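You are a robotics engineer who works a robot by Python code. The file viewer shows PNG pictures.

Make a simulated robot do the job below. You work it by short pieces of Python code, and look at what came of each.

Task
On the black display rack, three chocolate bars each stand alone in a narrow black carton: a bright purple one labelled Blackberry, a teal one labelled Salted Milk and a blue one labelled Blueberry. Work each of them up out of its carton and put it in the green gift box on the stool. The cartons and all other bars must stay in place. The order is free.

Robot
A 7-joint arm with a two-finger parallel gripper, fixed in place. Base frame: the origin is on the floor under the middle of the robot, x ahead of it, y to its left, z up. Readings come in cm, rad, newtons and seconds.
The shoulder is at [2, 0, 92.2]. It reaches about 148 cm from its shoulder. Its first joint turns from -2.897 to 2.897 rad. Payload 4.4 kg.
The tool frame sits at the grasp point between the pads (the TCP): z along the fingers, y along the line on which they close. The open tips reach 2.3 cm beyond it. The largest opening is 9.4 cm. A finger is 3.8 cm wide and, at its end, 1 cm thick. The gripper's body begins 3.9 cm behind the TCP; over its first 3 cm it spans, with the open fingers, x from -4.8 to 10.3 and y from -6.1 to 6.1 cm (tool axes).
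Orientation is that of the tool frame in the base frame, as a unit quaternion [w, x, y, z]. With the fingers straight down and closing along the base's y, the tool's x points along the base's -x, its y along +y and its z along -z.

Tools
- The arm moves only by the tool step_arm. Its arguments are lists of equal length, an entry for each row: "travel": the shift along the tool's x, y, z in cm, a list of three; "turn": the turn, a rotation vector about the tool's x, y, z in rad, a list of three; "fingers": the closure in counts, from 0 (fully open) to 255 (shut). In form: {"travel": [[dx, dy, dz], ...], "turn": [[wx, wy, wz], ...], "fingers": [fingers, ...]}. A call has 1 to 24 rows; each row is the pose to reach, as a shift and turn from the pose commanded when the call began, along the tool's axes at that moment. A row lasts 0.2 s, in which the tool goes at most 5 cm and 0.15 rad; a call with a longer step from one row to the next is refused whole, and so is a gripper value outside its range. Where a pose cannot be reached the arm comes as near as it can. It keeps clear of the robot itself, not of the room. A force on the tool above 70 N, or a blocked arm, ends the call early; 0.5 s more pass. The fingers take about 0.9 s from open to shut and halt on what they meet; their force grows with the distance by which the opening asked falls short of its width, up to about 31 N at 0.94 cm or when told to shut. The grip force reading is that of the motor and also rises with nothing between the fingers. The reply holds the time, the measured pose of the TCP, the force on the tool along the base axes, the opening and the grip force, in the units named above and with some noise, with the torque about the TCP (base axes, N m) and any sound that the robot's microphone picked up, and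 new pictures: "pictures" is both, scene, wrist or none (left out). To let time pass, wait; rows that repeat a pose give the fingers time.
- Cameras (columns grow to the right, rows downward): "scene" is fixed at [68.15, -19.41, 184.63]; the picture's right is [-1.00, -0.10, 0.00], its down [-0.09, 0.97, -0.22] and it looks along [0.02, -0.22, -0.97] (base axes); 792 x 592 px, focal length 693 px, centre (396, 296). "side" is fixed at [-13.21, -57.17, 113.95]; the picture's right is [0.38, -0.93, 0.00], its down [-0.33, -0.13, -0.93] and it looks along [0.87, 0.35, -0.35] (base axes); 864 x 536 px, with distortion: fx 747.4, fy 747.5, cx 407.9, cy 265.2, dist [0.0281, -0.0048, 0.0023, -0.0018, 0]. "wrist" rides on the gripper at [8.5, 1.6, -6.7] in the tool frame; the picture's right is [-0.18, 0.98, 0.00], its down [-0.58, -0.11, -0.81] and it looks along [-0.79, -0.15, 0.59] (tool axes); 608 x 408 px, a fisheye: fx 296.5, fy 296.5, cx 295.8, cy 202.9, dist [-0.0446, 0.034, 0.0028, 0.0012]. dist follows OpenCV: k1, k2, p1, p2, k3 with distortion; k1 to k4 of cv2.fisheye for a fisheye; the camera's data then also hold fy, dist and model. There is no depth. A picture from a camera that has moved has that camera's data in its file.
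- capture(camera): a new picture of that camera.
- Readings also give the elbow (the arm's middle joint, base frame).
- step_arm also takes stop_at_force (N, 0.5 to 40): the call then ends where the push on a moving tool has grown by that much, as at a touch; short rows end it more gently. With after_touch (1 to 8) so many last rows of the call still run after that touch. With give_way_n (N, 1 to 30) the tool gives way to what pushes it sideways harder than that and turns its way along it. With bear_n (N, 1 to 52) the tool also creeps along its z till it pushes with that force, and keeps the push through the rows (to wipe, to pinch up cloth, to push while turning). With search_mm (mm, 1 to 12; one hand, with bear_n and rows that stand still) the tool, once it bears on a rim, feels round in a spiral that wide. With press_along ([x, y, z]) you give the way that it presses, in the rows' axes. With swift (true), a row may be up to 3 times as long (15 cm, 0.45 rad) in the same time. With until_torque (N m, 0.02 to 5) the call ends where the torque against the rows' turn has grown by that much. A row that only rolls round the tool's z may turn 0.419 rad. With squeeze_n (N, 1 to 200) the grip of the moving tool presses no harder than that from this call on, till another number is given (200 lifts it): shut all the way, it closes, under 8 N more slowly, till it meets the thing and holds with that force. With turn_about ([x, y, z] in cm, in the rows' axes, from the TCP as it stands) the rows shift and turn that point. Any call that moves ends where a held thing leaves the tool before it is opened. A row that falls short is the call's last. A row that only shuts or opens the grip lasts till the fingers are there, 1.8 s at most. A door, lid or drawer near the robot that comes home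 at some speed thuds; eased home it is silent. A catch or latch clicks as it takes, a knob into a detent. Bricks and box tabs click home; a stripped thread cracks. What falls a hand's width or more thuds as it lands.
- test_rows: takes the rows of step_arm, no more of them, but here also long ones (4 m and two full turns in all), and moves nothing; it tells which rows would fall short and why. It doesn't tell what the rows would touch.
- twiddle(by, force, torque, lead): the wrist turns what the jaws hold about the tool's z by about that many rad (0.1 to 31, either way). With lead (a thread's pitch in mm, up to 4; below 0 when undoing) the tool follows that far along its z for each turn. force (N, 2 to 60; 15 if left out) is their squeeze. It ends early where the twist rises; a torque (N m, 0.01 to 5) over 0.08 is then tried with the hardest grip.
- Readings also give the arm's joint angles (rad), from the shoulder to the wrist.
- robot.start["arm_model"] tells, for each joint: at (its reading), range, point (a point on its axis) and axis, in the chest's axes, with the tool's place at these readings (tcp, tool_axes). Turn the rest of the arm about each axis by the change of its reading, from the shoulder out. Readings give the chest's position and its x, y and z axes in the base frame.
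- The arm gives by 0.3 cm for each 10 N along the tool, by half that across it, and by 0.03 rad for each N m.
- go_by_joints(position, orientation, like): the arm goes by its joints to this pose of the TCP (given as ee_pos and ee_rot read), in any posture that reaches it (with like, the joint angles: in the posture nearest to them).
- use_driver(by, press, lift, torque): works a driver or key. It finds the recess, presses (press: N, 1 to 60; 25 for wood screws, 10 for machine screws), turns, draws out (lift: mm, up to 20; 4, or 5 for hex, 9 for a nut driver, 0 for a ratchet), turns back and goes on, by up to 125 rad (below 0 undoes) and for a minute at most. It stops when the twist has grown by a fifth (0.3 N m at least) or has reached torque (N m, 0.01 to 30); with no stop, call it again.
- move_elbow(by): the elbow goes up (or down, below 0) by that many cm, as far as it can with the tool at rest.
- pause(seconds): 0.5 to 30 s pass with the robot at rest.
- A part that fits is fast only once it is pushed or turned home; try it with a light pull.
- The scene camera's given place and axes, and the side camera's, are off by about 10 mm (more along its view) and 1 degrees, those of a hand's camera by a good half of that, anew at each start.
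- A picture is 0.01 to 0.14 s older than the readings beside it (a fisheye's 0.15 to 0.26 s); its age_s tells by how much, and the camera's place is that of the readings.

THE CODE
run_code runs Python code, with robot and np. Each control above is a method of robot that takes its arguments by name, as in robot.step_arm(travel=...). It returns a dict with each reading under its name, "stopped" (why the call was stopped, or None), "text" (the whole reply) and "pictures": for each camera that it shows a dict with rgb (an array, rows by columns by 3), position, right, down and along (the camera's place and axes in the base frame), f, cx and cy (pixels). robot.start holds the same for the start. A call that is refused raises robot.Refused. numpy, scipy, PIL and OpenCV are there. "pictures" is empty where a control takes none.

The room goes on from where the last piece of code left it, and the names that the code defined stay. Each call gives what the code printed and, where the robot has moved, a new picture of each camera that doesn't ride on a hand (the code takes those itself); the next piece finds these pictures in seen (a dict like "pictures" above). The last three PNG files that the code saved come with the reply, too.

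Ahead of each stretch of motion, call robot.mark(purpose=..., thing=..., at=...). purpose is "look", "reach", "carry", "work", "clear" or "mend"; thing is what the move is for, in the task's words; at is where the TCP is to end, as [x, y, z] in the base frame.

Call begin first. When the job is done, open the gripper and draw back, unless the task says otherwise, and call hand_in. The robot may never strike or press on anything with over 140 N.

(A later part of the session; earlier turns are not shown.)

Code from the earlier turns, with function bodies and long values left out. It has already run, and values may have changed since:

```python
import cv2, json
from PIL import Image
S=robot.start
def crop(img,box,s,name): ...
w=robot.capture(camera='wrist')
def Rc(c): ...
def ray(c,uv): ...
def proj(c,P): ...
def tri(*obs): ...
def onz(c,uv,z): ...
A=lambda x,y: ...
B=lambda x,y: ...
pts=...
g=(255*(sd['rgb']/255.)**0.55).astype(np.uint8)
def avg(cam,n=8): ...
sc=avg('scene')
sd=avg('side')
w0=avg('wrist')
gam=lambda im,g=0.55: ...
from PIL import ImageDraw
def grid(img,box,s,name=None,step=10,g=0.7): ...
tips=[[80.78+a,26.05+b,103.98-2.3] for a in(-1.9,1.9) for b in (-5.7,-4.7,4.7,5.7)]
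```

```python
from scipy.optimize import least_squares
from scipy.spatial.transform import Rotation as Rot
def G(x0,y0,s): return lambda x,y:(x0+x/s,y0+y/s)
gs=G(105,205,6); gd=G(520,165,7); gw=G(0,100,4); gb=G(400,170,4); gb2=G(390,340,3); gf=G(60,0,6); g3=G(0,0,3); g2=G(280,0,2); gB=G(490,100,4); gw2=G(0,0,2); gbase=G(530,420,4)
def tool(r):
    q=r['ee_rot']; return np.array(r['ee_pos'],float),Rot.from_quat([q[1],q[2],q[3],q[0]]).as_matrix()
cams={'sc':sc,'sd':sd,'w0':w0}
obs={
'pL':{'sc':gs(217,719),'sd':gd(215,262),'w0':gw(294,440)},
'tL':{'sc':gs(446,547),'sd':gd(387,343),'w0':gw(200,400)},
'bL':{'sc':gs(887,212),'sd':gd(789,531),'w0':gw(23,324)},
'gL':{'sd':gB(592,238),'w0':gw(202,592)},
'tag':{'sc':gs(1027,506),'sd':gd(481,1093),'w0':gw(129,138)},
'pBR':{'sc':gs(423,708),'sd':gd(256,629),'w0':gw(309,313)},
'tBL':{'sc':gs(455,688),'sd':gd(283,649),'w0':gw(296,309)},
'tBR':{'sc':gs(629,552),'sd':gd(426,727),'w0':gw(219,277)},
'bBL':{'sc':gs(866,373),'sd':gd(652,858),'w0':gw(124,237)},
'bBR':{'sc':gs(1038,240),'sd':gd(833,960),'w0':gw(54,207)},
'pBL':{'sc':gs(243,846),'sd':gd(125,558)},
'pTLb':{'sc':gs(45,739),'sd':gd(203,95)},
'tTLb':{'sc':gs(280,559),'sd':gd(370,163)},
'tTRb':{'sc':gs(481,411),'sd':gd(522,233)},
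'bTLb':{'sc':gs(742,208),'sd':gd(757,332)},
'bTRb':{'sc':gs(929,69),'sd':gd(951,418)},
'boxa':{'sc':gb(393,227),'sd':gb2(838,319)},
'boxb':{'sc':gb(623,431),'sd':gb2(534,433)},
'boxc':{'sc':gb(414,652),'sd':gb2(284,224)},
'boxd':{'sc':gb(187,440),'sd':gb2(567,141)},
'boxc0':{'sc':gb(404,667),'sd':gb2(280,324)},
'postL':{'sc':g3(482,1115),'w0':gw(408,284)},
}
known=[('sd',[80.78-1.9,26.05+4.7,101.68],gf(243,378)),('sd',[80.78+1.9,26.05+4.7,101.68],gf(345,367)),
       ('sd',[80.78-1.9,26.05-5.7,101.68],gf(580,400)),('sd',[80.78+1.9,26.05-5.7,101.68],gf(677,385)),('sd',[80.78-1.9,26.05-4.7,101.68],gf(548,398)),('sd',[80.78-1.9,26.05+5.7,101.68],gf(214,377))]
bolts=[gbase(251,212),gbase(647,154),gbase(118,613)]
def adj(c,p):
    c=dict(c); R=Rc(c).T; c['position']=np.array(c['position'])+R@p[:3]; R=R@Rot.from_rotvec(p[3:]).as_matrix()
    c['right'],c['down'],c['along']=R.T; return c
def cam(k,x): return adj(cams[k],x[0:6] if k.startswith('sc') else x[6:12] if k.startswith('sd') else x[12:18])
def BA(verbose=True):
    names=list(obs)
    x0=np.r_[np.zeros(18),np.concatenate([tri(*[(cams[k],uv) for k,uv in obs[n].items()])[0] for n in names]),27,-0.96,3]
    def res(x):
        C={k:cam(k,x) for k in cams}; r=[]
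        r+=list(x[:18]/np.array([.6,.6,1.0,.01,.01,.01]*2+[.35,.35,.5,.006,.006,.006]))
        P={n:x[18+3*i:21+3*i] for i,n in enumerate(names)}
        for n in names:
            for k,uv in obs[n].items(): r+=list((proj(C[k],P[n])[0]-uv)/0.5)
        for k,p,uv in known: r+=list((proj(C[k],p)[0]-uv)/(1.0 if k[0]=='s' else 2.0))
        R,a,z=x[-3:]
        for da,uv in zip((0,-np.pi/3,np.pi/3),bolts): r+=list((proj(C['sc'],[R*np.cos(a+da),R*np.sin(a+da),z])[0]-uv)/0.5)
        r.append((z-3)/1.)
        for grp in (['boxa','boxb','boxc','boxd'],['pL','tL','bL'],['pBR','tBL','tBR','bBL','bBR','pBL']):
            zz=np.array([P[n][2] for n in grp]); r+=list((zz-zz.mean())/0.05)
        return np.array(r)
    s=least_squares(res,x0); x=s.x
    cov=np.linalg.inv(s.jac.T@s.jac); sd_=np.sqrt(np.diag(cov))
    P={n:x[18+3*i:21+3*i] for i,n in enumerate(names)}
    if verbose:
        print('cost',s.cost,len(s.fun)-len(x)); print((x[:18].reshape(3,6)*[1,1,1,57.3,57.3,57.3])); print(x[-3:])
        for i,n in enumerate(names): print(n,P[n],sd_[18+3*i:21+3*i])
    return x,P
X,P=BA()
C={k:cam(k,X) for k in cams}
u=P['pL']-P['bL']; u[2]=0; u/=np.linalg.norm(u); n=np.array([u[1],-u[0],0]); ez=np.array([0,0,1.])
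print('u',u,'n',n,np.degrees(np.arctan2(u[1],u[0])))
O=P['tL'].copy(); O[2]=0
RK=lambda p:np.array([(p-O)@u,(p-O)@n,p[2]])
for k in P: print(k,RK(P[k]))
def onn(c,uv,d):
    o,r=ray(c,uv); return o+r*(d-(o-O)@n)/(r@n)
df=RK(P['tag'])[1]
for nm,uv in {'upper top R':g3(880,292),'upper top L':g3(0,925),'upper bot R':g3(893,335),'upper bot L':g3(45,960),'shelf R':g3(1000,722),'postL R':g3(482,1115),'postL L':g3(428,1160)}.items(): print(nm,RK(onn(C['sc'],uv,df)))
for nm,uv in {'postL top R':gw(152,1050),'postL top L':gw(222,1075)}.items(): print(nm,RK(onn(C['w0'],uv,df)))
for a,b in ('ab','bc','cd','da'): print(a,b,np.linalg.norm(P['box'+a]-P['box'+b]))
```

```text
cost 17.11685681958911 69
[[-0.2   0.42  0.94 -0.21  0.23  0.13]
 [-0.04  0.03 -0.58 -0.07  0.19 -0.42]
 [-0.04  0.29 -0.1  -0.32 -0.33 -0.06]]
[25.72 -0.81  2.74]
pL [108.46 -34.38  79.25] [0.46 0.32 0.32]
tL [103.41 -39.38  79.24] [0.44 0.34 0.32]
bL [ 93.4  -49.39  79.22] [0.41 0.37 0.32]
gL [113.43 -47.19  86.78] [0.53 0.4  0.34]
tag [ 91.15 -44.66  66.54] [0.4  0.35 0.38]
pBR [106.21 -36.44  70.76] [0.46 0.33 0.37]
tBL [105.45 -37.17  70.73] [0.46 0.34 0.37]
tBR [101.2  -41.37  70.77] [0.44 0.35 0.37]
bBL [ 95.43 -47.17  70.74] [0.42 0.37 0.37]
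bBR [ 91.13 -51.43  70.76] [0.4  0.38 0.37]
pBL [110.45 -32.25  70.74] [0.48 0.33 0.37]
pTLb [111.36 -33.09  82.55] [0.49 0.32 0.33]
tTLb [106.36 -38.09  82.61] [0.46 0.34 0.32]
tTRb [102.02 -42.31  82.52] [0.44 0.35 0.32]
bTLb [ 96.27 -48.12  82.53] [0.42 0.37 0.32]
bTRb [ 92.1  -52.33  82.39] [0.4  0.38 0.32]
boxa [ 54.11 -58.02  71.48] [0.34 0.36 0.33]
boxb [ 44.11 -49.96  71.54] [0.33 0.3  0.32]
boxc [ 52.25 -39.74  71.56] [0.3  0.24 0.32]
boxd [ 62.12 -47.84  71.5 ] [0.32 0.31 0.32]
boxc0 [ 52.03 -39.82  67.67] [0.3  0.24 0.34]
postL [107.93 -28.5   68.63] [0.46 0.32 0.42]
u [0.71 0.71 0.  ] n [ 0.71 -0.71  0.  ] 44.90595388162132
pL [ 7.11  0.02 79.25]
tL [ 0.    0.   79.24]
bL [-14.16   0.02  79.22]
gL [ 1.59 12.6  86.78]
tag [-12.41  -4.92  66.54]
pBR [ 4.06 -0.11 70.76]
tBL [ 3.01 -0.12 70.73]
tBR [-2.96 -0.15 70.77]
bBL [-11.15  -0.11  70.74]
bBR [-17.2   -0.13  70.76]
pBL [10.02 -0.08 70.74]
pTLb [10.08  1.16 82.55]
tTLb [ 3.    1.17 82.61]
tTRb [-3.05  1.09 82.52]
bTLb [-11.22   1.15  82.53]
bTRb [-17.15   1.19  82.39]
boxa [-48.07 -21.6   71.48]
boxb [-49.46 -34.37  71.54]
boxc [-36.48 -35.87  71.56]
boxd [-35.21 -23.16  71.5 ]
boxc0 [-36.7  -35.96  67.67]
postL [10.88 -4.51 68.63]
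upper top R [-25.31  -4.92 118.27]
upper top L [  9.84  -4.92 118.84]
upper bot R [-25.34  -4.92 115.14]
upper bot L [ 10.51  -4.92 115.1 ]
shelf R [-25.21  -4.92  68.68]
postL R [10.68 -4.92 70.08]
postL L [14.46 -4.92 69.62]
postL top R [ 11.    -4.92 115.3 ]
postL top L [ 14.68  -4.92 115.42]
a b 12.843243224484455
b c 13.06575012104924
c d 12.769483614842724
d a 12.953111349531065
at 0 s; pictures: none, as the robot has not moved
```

```python
def onu(c,uv,d):
    o,r=ray(c,uv); return o+r*(d-(o-O)@u)/(r@u)
for nm,uv in {'floor1':gd(570,796),'floor2':gd(650,789),'side top':gd(640,548),'side top2':gd(690,540),'side front':gd(437,737)}.items(): print(nm,RK(onu(C['sd'],uv,-3.85)))
for nm,uv in {'carton bottom':gd(822,1070),'cb2':gd(612,945),'cb3':gd(420,830)}.items(): print(nm,RK(onn(C['sd'],uv,-0.4)))
for nm,uv in {'postL front':g2(462,512),'postL back':g2(491,508)}.items(): print(nm,RK(onu(C['sd'],uv,10.9)))
print('boxb0',tri((C['sd'],gb2(527,541)),(dict(position=P['boxb']+[0,0,50],right=[1,0,0],down=[0,-1,0],along=[0,0,-1],f=1,cx=0,cy=0),(0,0))))
print('boxa0',tri((C['sd'],gb2(824,421)),(dict(position=P['boxa']+[0,0,50],right=[1,0,0],down=[0,-1,0],along=[0,0,-1],f=1,cx=0,cy=0),(0,0))))
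print('boxd in',tri((C['sd'],gb2(562,230)),(dict(position=P['boxd']+[-.2,0,50],right=[1,0,0],down=[0,-1,0],along=[0,0,-1],f=1,cx=0,cy=0),(0,0))))
for uv in [gb(435,73),gb(845,450),gb(50,440),gb(440,840)]: print('stool',onz(C['sc'],uv,66.5))
grid(sd['rgb'],(560,215,730,335),7,'a.png',g=0.45)
grid(sc['rgb'],(435,215,565,345),8,'b.png',g=0.55)
grid(sd['rgb'],(470,375,680,530),6,'c.png',g=0.7)
```

```text
floor1 [-3.85  3.42 68.94]
floor2 [-3.85  5.7  68.78]
side top [-3.85  4.65 74.89]
side top2 [-3.85  6.04 74.91]
side front [-3.85 -0.5  70.97]
carton bottom [-17.6   -0.4   68.52]
cb2 [-10.58  -0.4   68.5 ]
cb3 [-3.42 -0.4  68.49]
postL front [10.9  -4.89 68.96]
postL back [10.9  -1.94 68.94]
boxb0 (array([ 44.12, -50.01,  67.61]), [0.05, 0.05])
boxa0 (array([ 54.11, -58.04,  67.46]), [0.02, 0.02])
boxd in (array([ 61.93, -47.91,  67.76]), [0.08, 0.08])
stool [ 52.11 -67.09  66.5 ]
stool [ 33.32 -51.38  66.5 ]
stool [ 67.82 -48.55  66.5 ]
stool [ 49.9  -32.79  66.5 ]
at 0 s; pictures: a.png, b.png, c.png
```

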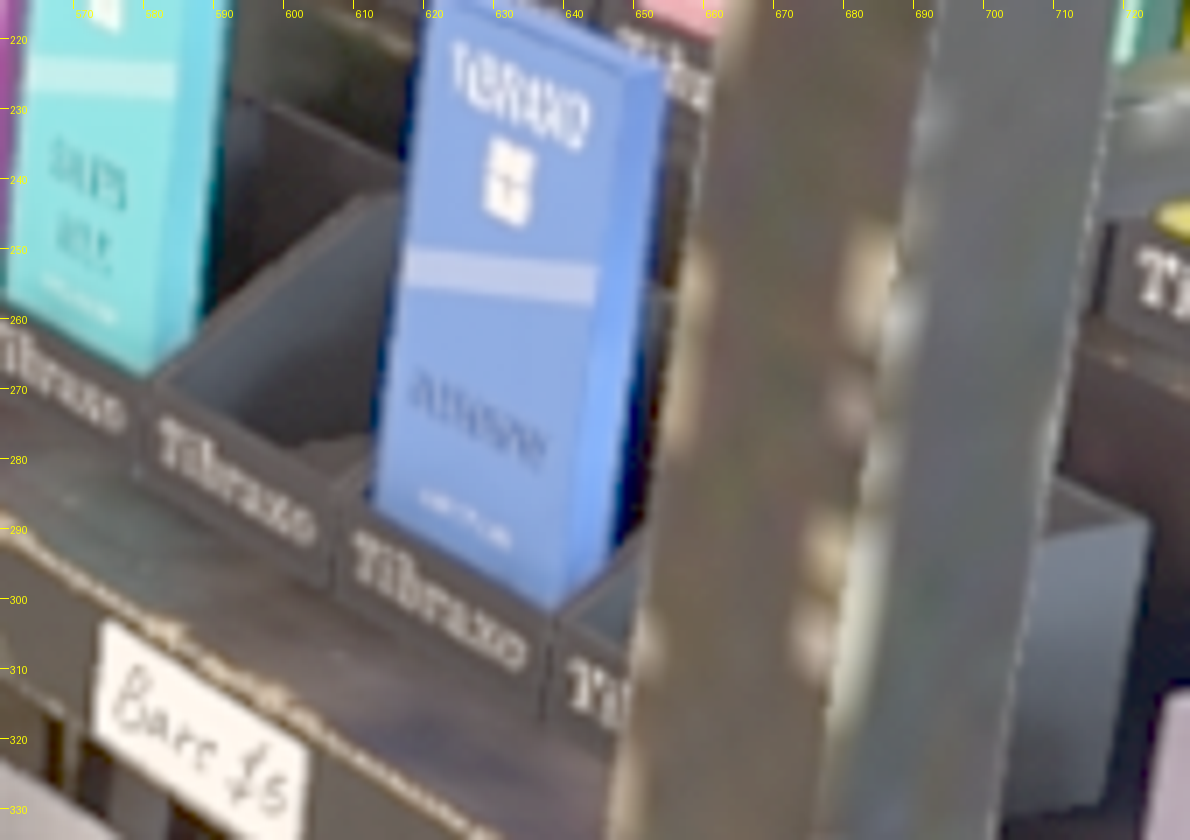

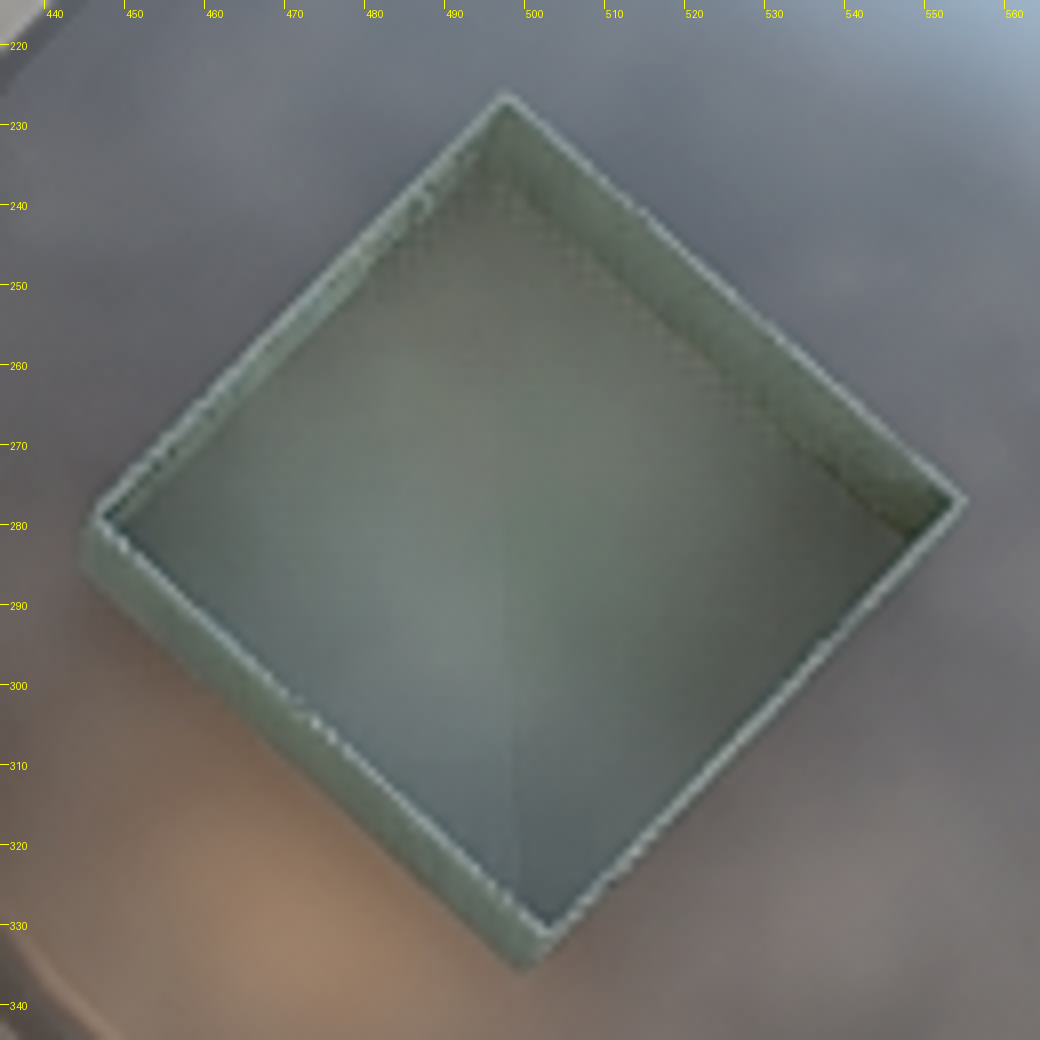

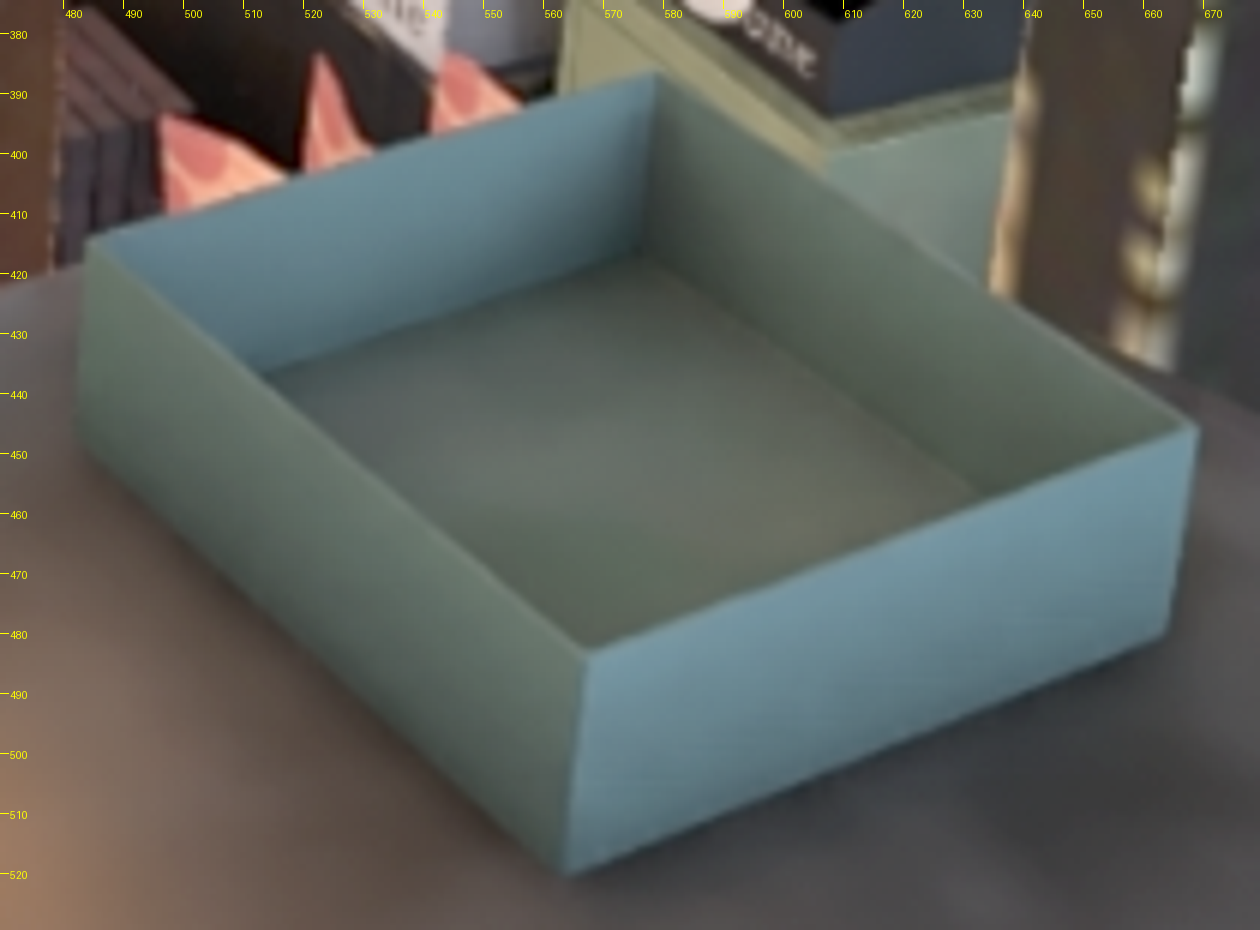

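```python
from scipy.spatial.transform import Slerp, RotationSpline
from scipy.interpolate import PchipInterpolator, CubicSpline
W=lambda a,b,z:O+a*u+b*n+z*ez
cmd=list(tool(S)); fing=[0]
rv=lambda ax,deg:Rot.from_rotvec(np.array(ax)*np.radians(deg)).as_matrix()
Rg=np.c_[-u,-n,-ez]; print(np.linalg.det(Rg))
cnt=lambda wd:int(round(255*(1-wd/9.42)))
def rows(poses,fs,base=None):
    p0,R0=base or cmd
    return dict(travel=[(R0.T@(p-p0)).tolist() for p,R in poses],turn=[Rot.from_matrix(R0.T@R).as_rotvec().tolist() for p,R in poses],fingers=[int(f) for f in fs])
log=[]
def show(r):
    p,R=tool(r)
    print('t',r['time_s'],'stopped',r['stopped'],'pos',p,'rack',RK(p),'err',p-cmd[0],np.degrees(Rot.from_matrix(R@cmd[1].T).as_rotvec()))
    print('  F',r['force'],'T',r['wrist_torque'],'grip',r['grip_width'],r['finger_force'],'q',r['joint angles'],'elbow',r['elbow'])
    for k in r:
        if k not in S and k!='pictures': print('  ',k,r[k])
def run(poses,fs=None,**kw):
    if fs is None: fs=[fing[0]]*len(poses)
    r=robot.step_arm(**rows(poses,fs),**kw); log.append(r); fing[0]=fs[-1]
    if r['stopped']: cmd[:]=tool(r); print(r['text'])
    else: cmd[:]=poses[-1]
    show(r); return r
def path(way,vmax=4.4,wmax=0.13,acc=1.2,start=None,vend=None):
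    # smooth path through way points, timed with limits on speed and acceleration (per row)
    way=[tuple(start or cmd)]+list(way)
    ps=np.array([p for p,R in way]); R0=way[0][1]
    rs=np.array([Rot.from_matrix(R0.T@R).as_rotvec() for p,R in way])
    k=vmax/wmax
    t=np.r_[0,np.cumsum(np.maximum(np.linalg.norm(np.diff(ps,axis=0),axis=1),k*np.linalg.norm(np.diff(rs,axis=0),axis=1)))]
    fp=PchipInterpolator(t,np.array([RK(p) for p in ps])); fr=PchipInterpolator(t,rs)
    tt=np.linspace(0,t[-1],1500)
    ds=np.maximum(np.linalg.norm(np.diff(fp(tt),axis=0),axis=1),k*np.linalg.norm(np.diff(fr(tt),axis=0),axis=1)); s=np.r_[0,np.cumsum(ds)]
    sm=(s[1:]+s[:-1])/2; a1,a2=(acc,acc) if np.isscalar(acc) else acc
    v=np.minimum(vmax,np.minimum(np.sqrt(2*a1*sm),np.sqrt(2*a2*(s[-1]-sm))))
    T=np.r_[0,np.cumsum(ds/np.maximum(v,1e-6))]; N=int(np.ceil(T[-1]))
    ti=np.interp(np.arange(1,N+1)/N*T[-1],T,tt)
    return [(W(*fp(x)),R0@Rot.from_rotvec(fr(x)).as_matrix()) for x in ti]
ps=path([(W(0,-15,88),Rg)]); print(len(ps))
fs=np.linspace(0,cnt(4.2),len(ps)+1)[1:].round()
tr=robot.test_rows(**rows(ps,fs)); print(tr['text'])
```

```text
1.0
17
every row is in reach
at 0 s; pictures: scene, side
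```

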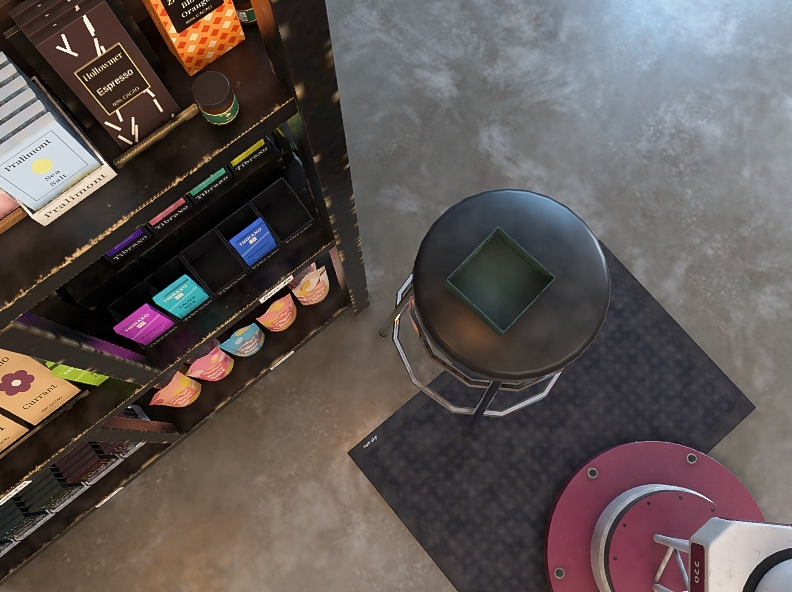

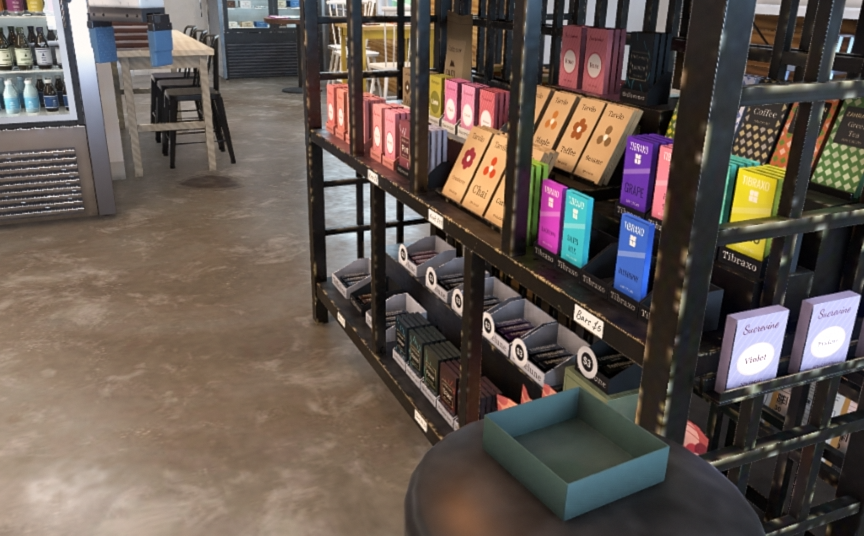

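```python
robot.mark(purpose='reach',thing='teal Salted Milk bar',at=W(0,0.6,83.1).tolist())
ps=path([(W(0,-15,87),Rg)]); fs=np.linspace(0,cnt(4.2),len(ps)+1)[1:].round()
r1=run(ps,fs)
w1=avg('wrist'); sd1=avg('side'); sc1=avg('scene')
grid(w1['rgb'],(0,0,608,408),2,'a.png',50)
grid(sd1['rgb'],(340,0,700,280),4,'b.png',20)
```

```text
t 3.8 stopped None pos [ 92.94 -29.01  87.2 ] rack [ -0.09 -14.74  87.2 ] err [ 0.12 -0.25  0.2 ] [-0.15  0.06 -0.24]
  F [0.1, -0.6, -0.4] T [0.02, 0.0, 0.0] grip 4.21 0.0 q [0.307, 0.515, 0.298, 1.456, -0.003, 0.873, -1.086] elbow [44.27, -13.7, 141.03]
   joints allow a turn about the tool's z of [4.014, -1.92]
at 4 s; pictures: scene, side, a.png, b.png
```

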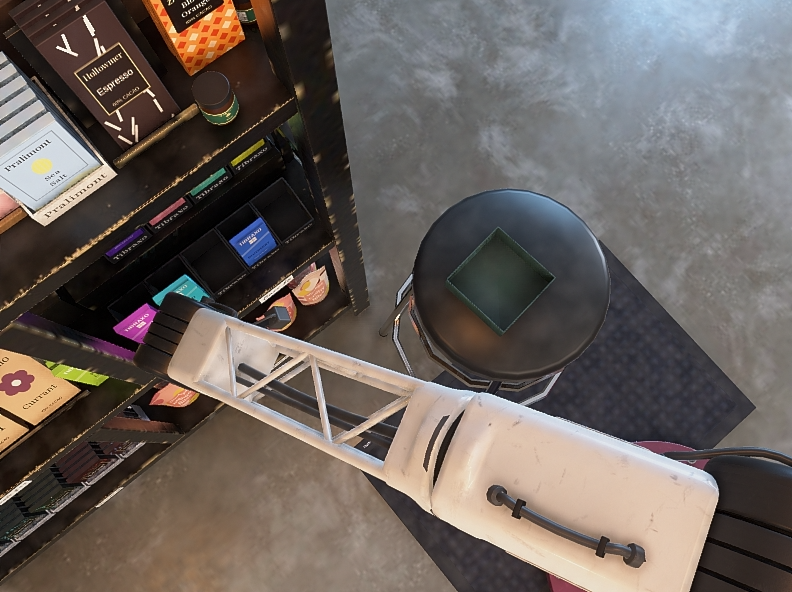

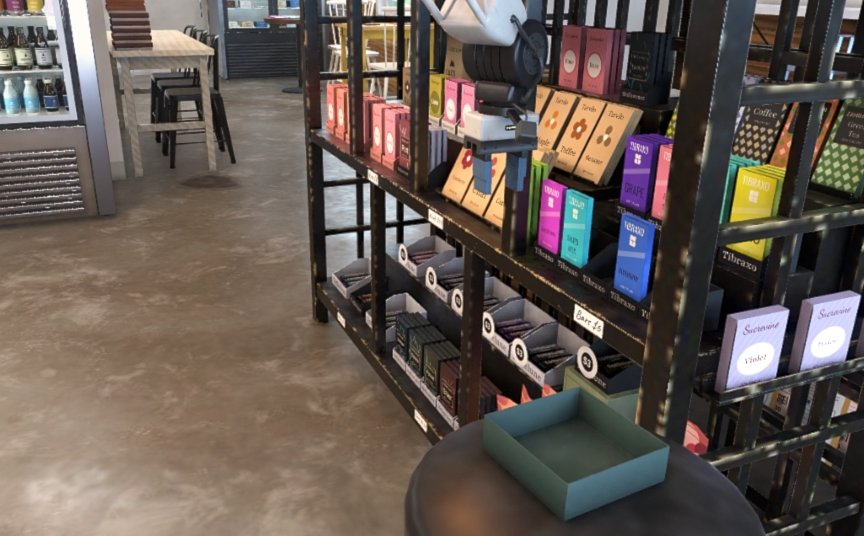

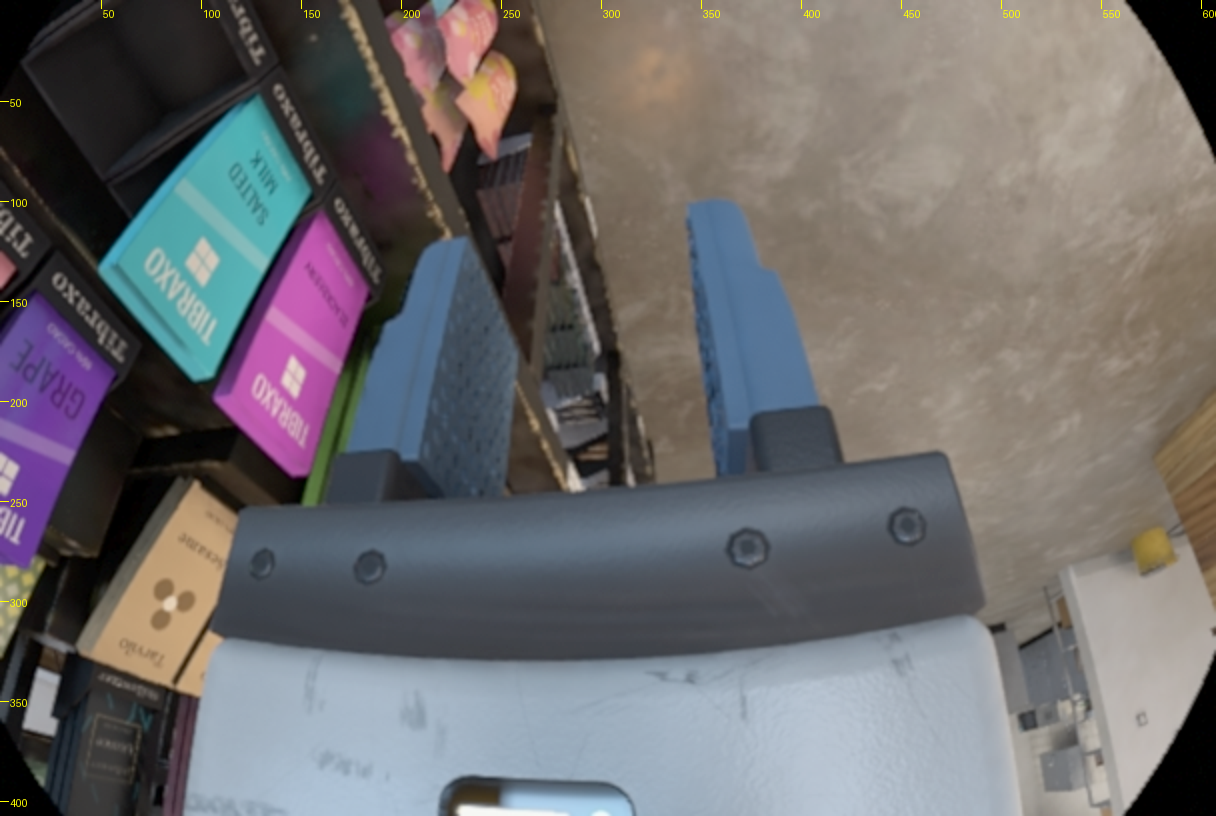

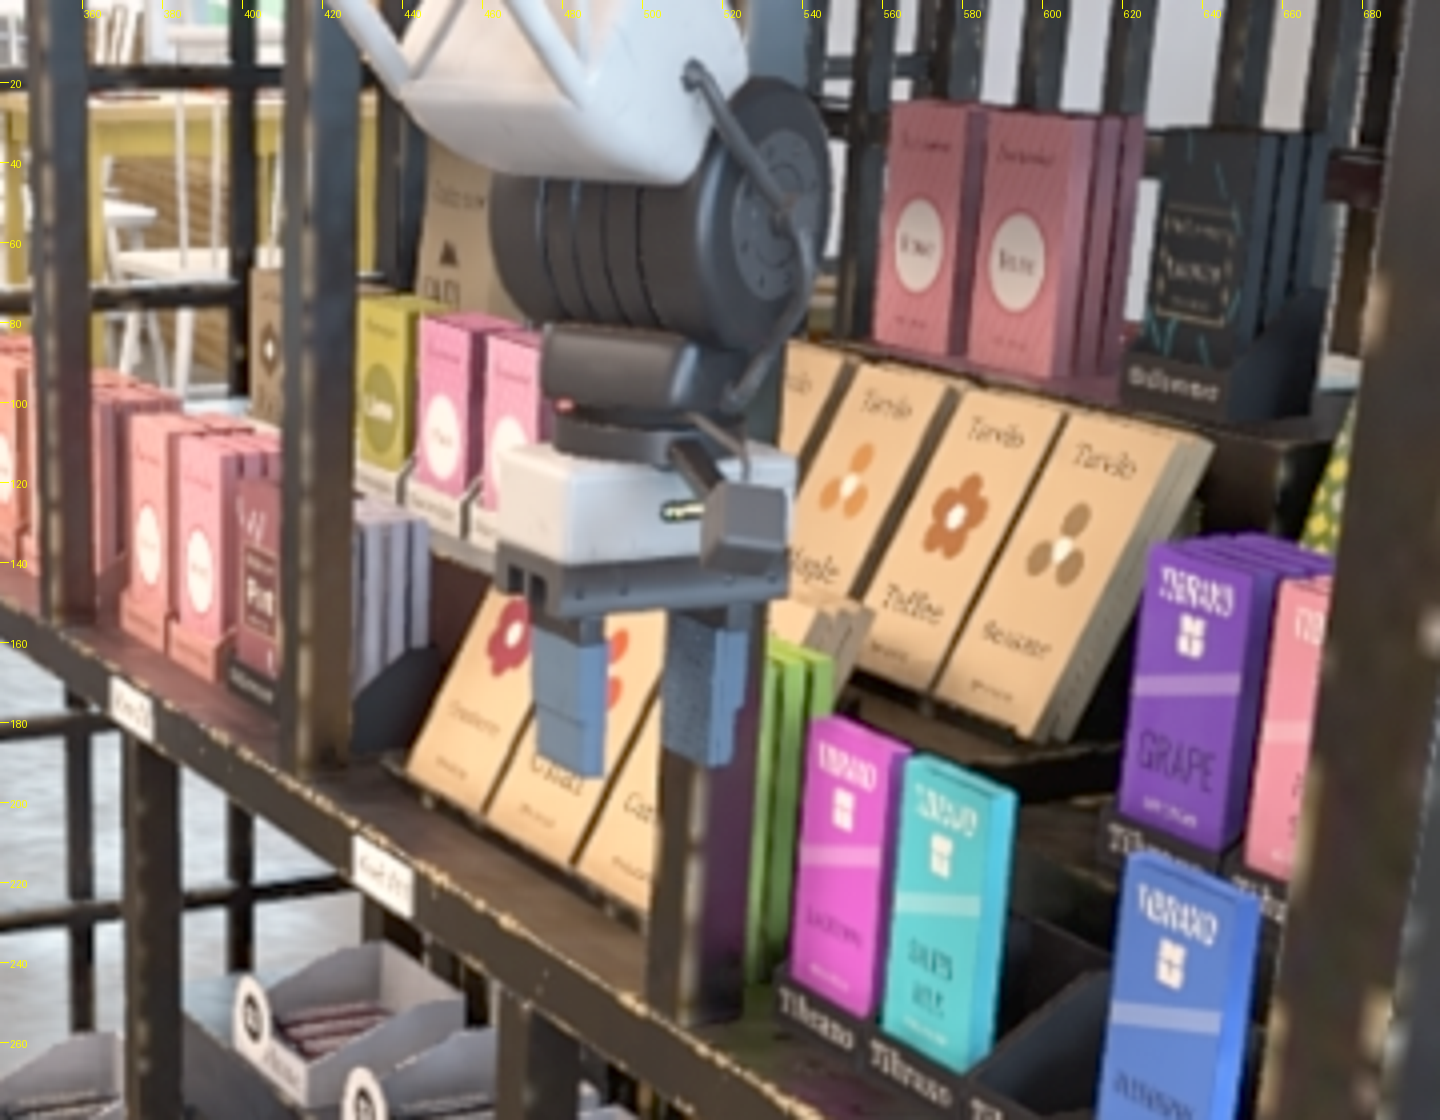

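```python
pS,RS=tool(S)
Tc=RS.T@(w0['position']-pS); Rtc=RS.T@Rc(w0).T
def tool_from_cam(c):
    R=Rc(c).T@Rtc.T; return c['position']-R@Tc,R
p1,R1=tool_from_cam(w1); print(Tc,p1,RK(p1),p1-cmd[0])
for i in range(3): print(robot.capture(camera='wrist')['pictures']['wrist']['position'])
print({k:v for k,v in robot.capture(camera='wrist').items() if k!='pictures'})
cams['w1']=w1
c1=cam('w1',X)
for k in ['tL','pL','tBR','tBL','pBR','pBL','tTRb','tTLb','pTLb','gL']: print(k,proj(c1,P[k])*2)
tips=[p1+R1@[a,b,2.3] for a in(-1.9,1.9) for b in (-3.1,-2.1,2.1,3.1)]
print((proj(C['sd'],tips)-[340,0])*4); print(proj(c1,tips)*2)
grid(w1['rgb'],(30,30,270,250),5,'a.png',20)
grid(sc1['rgb'],(110,260,450,520),4,'b.png',20,g=.55)
grid(sd1['rgb'],(455,100,555,200),10,'c.png',10)
```

```text
[ 8.54  1.59 -6.73] [ 93.08 -28.76  87.07] [  0.18 -14.81  87.07] [ 0.26 -0.    0.07]
[ 85.92 -33.64  93.83]
[ 85.92 -33.64  93.83]
[ 85.92 -33.64  93.83]
{'stopped': None, 'text': 'taken', 'taken': ''}
tL [[201.89 257.97]]
pL [[293.04 375.2 ]]
tBR [[259.   90.4]]
tBL [[312.83 189.8 ]]
pBR [[321.47 206.3 ]]
pBL [[369.04 288.48]]
tTRb [[ 92.38 267.32]]
tTLb [[191.69 382.25]]
pTLb [[289.86 475.78]]
gL [[ -2.26 470.97]]
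[[669.61 736.56]
 [646.98 738.83]
 [550.37 748.55]
 [526.98 750.9 ]
 [720.16 760.28]
 [697.03 762.7 ]
 [598.24 773.03]
 [574.31 775.53]]
[[487.7  361.59]
 [526.42 356.51]
 [700.56 336.02]
 [742.41 331.66]
 [430.9  244.57]
 [476.37 235.34]
 [688.88 203.36]
 [740.56 198.31]]
at 4 s; pictures: a.png, b.png, c.png
```

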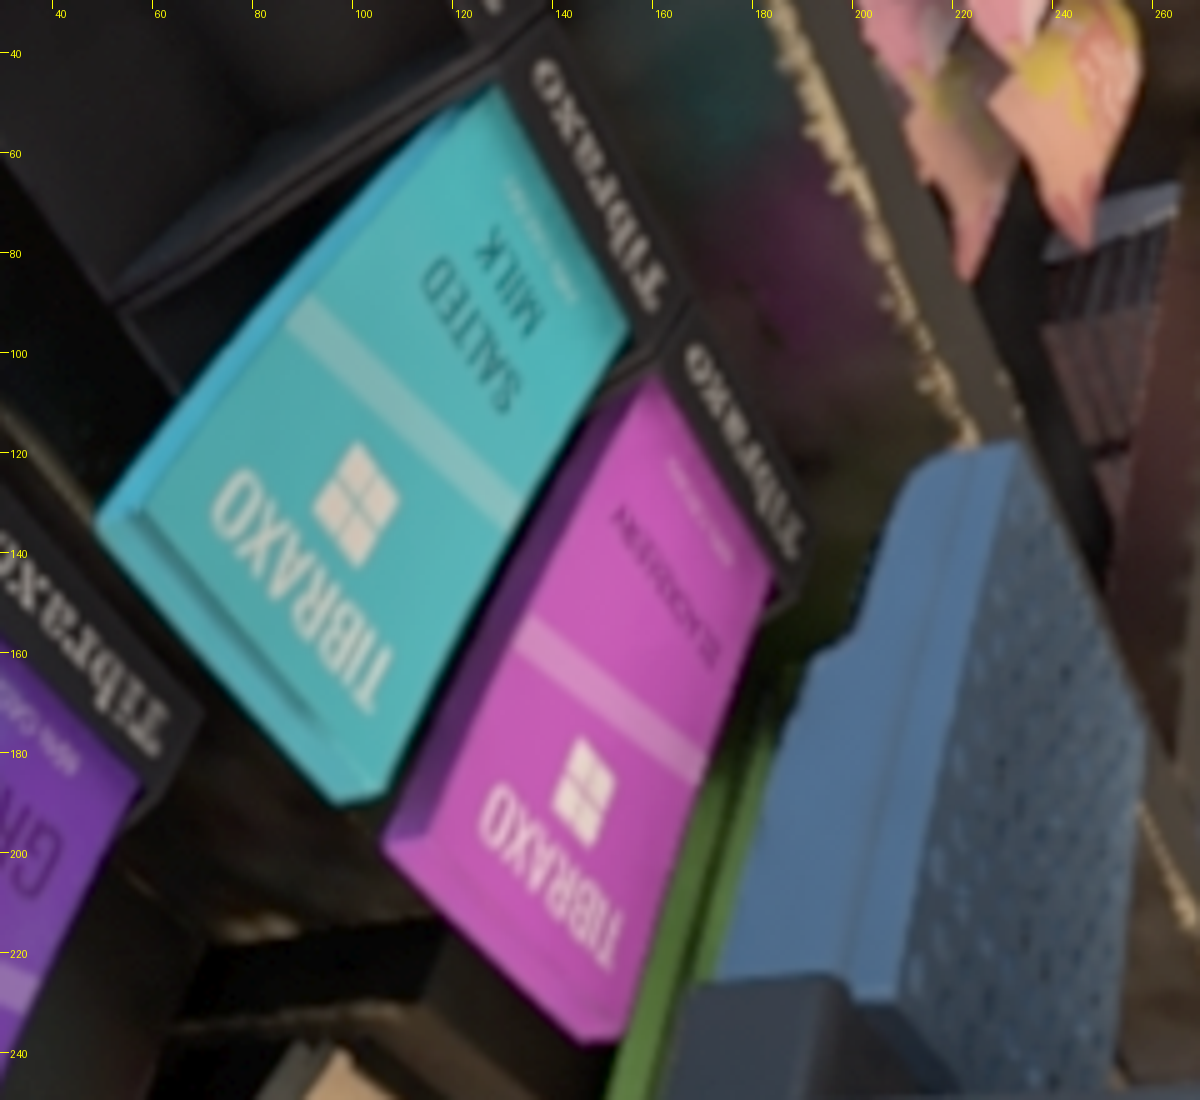

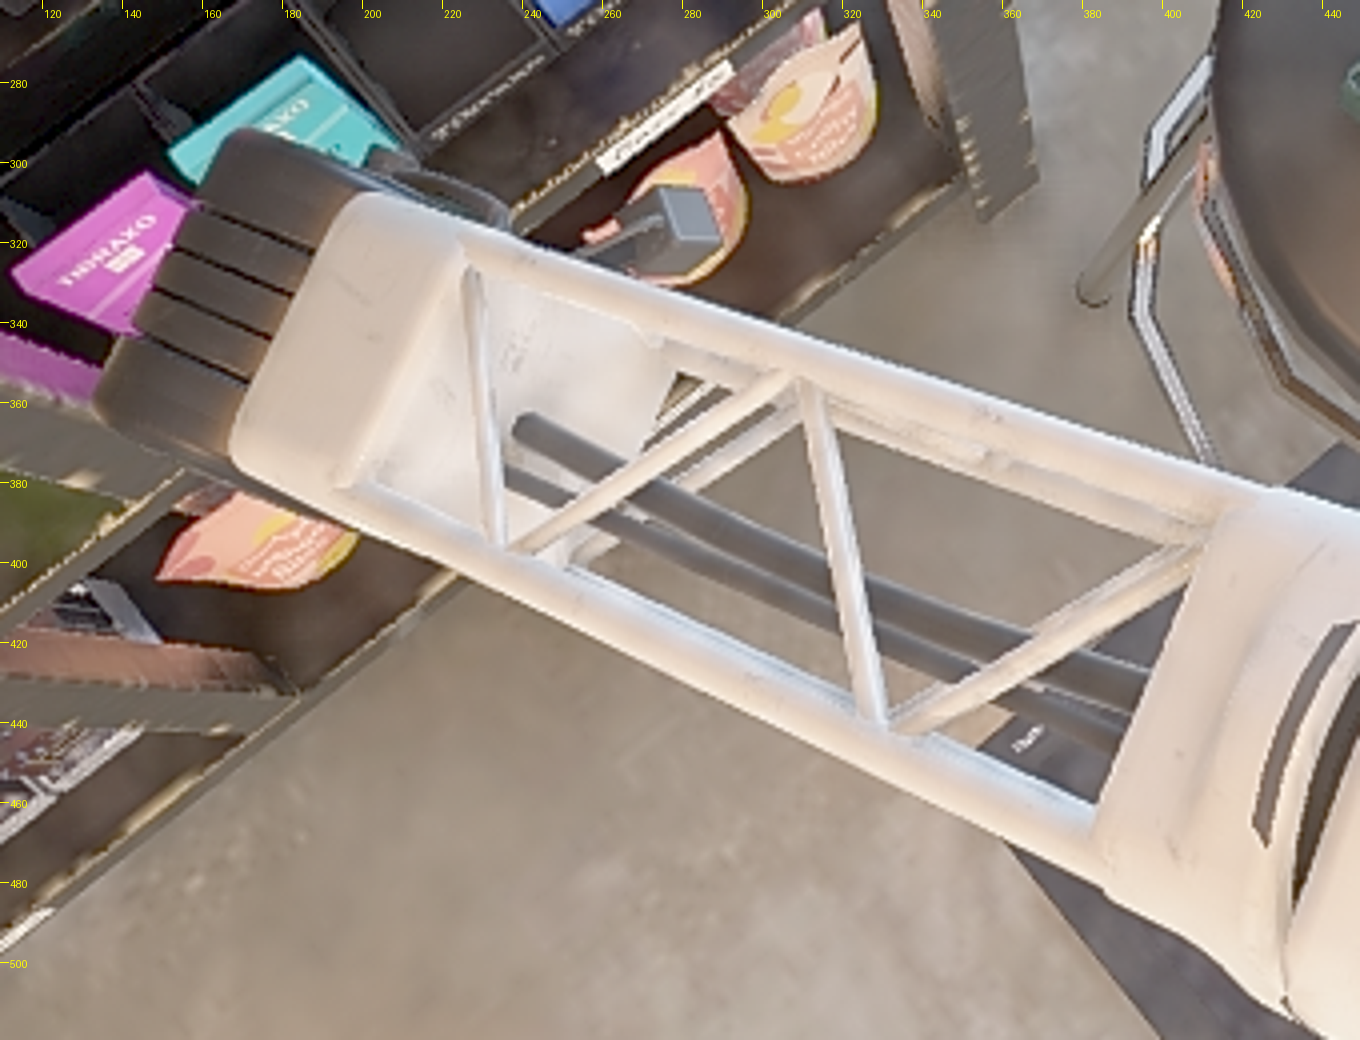

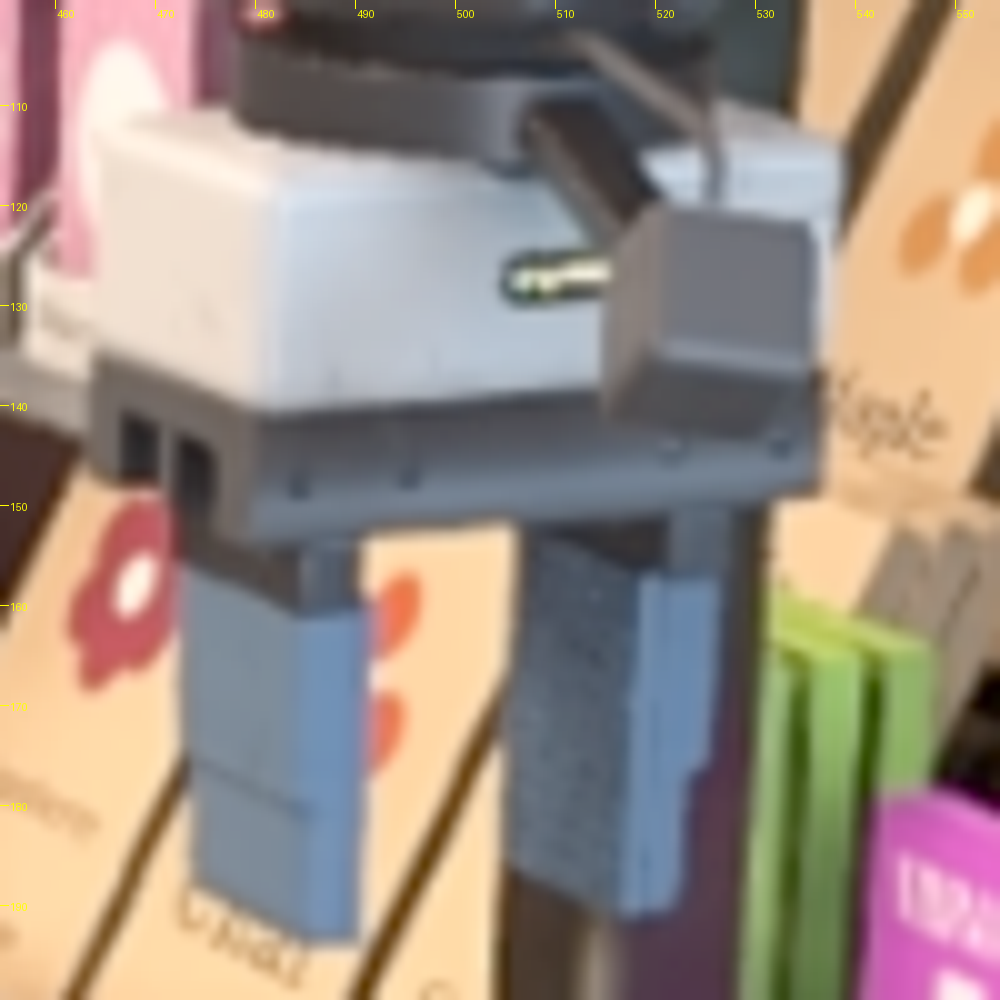

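```python
g1=G(30,30,5); gq=G(455,100,10)
for k,uv in {'tL':g1(356,504),'pL':g1(585,792),'tBR':g1(497,80),'tBL':g1(632,327),'pBR':g1(655,368),'pBL':g1(776,570),'tTRb':g1(91,523),'tTLb':g1(333,809),'pTLb':g1(580,1046)}.items(): obs[k]['w1']=uv
p1m=(p1+tool(r1)[0]+2*cmd[0])/4
known+=[('sd',p1m+Rg@[1.9,2.1,2.3],gq(358,941)),('sd',p1m+Rg@[1.9,-2.1,2.3],gq(620,917)),('sd',p1m+Rg@[-1.9,-2.1,2.3],gq(502,860)),('sd',p1m+Rg@[-1.9,3.1,2.3],gq(190,890)),('sd',p1m+Rg@[1.9,-3.1,2.3],gq(680,912))]
known+=[('w1',p1+R1@[1.9,-2.1,2.3],g1(1020,437)),('w1',p1+R1@[1.9,2.1,2.3],(343,101.5))]
X,P=BA(); C={k:cam(k,X) for k in cams}
for k in P: print(k,RK(P[k]))
AM=S['arm_model']; chest=np.array([0,0,92.2])
def fk(q):
    R=np.eye(3); t=np.zeros(3); fr=[]
    for i in range(7):
        a=np.array(AM['axis'][i]);a=a/np.linalg.norm(a); p=np.array(AM['point'][i])+chest
        Ri=Rot.from_rotvec(a*(q[i]-AM['at'][i])).as_matrix()
        fr.append((R@p+t,R@a))
        t=t+R@(p-Ri@p); R=R@Ri
    return R@(np.array(AM['tcp'])+chest)+t,R@np.array(AM['tool_axes']).T,fr
def ik(q,p,R,it=30):
    q=np.array(q,float); lo,hi=np.array(AM['range']).T
    for _ in range(it):
        pp,RR,fr=fk(q); e=np.r_[(p-pp)/100,Rot.from_matrix(R@RR.T).as_rotvec()*.3]
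        if np.linalg.norm(e)<1e-5: break
        J=np.array([np.r_[np.cross(a,pp-o)/100,a*.3] for o,a in fr]).T
        q=np.clip(q+J.T@np.linalg.solve(J@J.T+1e-5*np.eye(6),e),lo,hi)
    return q
def boxpts(c,R,lo,hi,st=0.5):
    out=[]
    for ax in range(3):
        o=[i for i in range(3) if i!=ax]
        for a in (lo[o[0]],hi[o[0]]):
            for b in (lo[o[1]],hi[o[1]]):
                s=np.linspace(lo[ax],hi[ax],int((hi[ax]-lo[ax])/st)+2); v=np.zeros((len(s),3)); v[:,ax]=s; v[:,o[0]]=a; v[:,o[1]]=b; out.append(v)
    return c+np.vstack(out)@R.T
def armpts(q):
    p,R,fr=fk(q); wc,a6=fr[5]; a5=fr[4][1]; Rf=np.c_[a5,a6,np.cross(a5,a6)]
    th=np.linspace(0,2*np.pi,60)
    cyl=np.vstack([wc+np.c_[5.3*np.cos(th),np.full(60,s),5.3*np.sin(th)]@Rf.T for s in(-4.8,4.8)])
    return {'fore':boxpts(wc,Rf,[-35,-4.4,-4.4],[-3.5,4.4,4.4]),'wrist':cyl,'body':boxpts(p,R,[-3.2,-5.1,-9.7],[3.2,5.1,-3.9]),'cam':boxpts(p,R,[7.5,0,-9.3],[11.3,3.5,-5.5])}
def over(c,img,pts,box,s,name,g=.7):
    im=grid(img,box,s,None,20,g); d=ImageDraw.Draw(im)
    for x,y in (proj(c,pts)-box[:2])*s: d.ellipse([x-1,y-1,x+1,y+1],fill='red')
    im.save(name)
q1=r1['joint angles']; print(fk(q1)[0],cmd[0])
pp=np.vstack(list(armpts(q1).values()))
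over(C['sc'],sc1['rgb'],pp,(110,260,450,520),3,'a.png'); over(C['sd'],sd1['rgb'],pp,(400,0,600,200),5,'b.png')
```

```text
cost 25.794720721514466 101
[[-0.43  0.85  1.2  -0.11  0.3   0.11]
 [-0.19 -0.21 -0.15 -0.13  0.17 -0.43]
 [ 0.12  0.28  0.02 -0.41 -0.42  0.  ]]
[25.72 -0.81  2.49]
pL [108.36 -34.14  79.34] [0.13 0.07 0.11]
tL [103.37 -39.11  79.34] [0.12 0.07 0.11]
bL [ 93.37 -49.08  79.32] [0.13 0.08 0.11]
gL [113.3  -46.88  86.85] [0.21 0.1  0.14]
tag [ 91.13 -44.38  66.67] [0.13 0.08 0.14]
pBR [106.13 -36.2   70.87] [0.12 0.07 0.12]
tBL [105.38 -36.94  70.84] [0.12 0.07 0.12]
tBR [101.16 -41.12  70.89] [0.11 0.07 0.12]
bBL [ 95.4  -46.88  70.85] [0.13 0.08 0.12]
bBR [ 91.12 -51.13  70.87] [0.14 0.08 0.12]
pBL [110.29 -32.03  70.85] [0.13 0.08 0.13]
pTLb [111.26 -32.82  82.64] [0.15 0.07 0.12]
tTLb [106.28 -37.84  82.64] [0.14 0.07 0.12]
tTRb [102.   -41.99  82.5 ] [0.13 0.07 0.12]
bTLb [ 96.24 -47.81  82.61] [0.14 0.08 0.13]
bTRb [ 92.1  -52.01  82.48] [0.14 0.08 0.13]
boxa [ 54.24 -57.69  71.63] [0.16 0.09 0.14]
boxb [ 44.28 -49.66  71.69] [0.16 0.1  0.14]
boxc [ 52.38 -39.48  71.7 ] [0.15 0.1  0.13]
boxd [ 62.22 -47.55  71.65] [0.15 0.08 0.13]
boxc0 [ 52.16 -39.56  67.83] [0.15 0.09 0.14]
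postL [107.84 -28.28  68.76] [0.14 0.12 0.22]
pL [ 7.21 -0.21 79.34]
tL [ 0.16 -0.22 79.34]
bL [-13.95  -0.21  79.32]
gL [ 1.71 12.29 86.85]
tag [-12.23  -5.13  66.67]
pBR [ 4.17 -0.34 70.87]
tBL [ 3.12 -0.33 70.84]
tBR [-2.81 -0.36 70.89]
bBL [-10.96  -0.34  70.85]
bBR [-17.    -0.36  70.87]
pBL [10.07 -0.35 70.85]
pTLb [10.19  0.89 82.64]
tTLb [ 3.12  0.93 82.64]
tTRb [-2.84  0.85 82.5 ]
bTLb [-11.02   0.91  82.61]
bTRb [-16.93   0.96  82.48]
boxa [-47.75 -21.74  71.63]
boxb [-49.14 -34.46  71.69]
boxc [-36.21 -35.95  71.7 ]
boxd [-34.94 -23.3   71.65]
boxc0 [-36.43 -36.05  67.83]
postL [10.97 -4.73 68.76]
[ 93.02 -28.9   87.22] [ 92.82 -28.76  87.  ]
at 4 s; pictures: a.png, b.png
```

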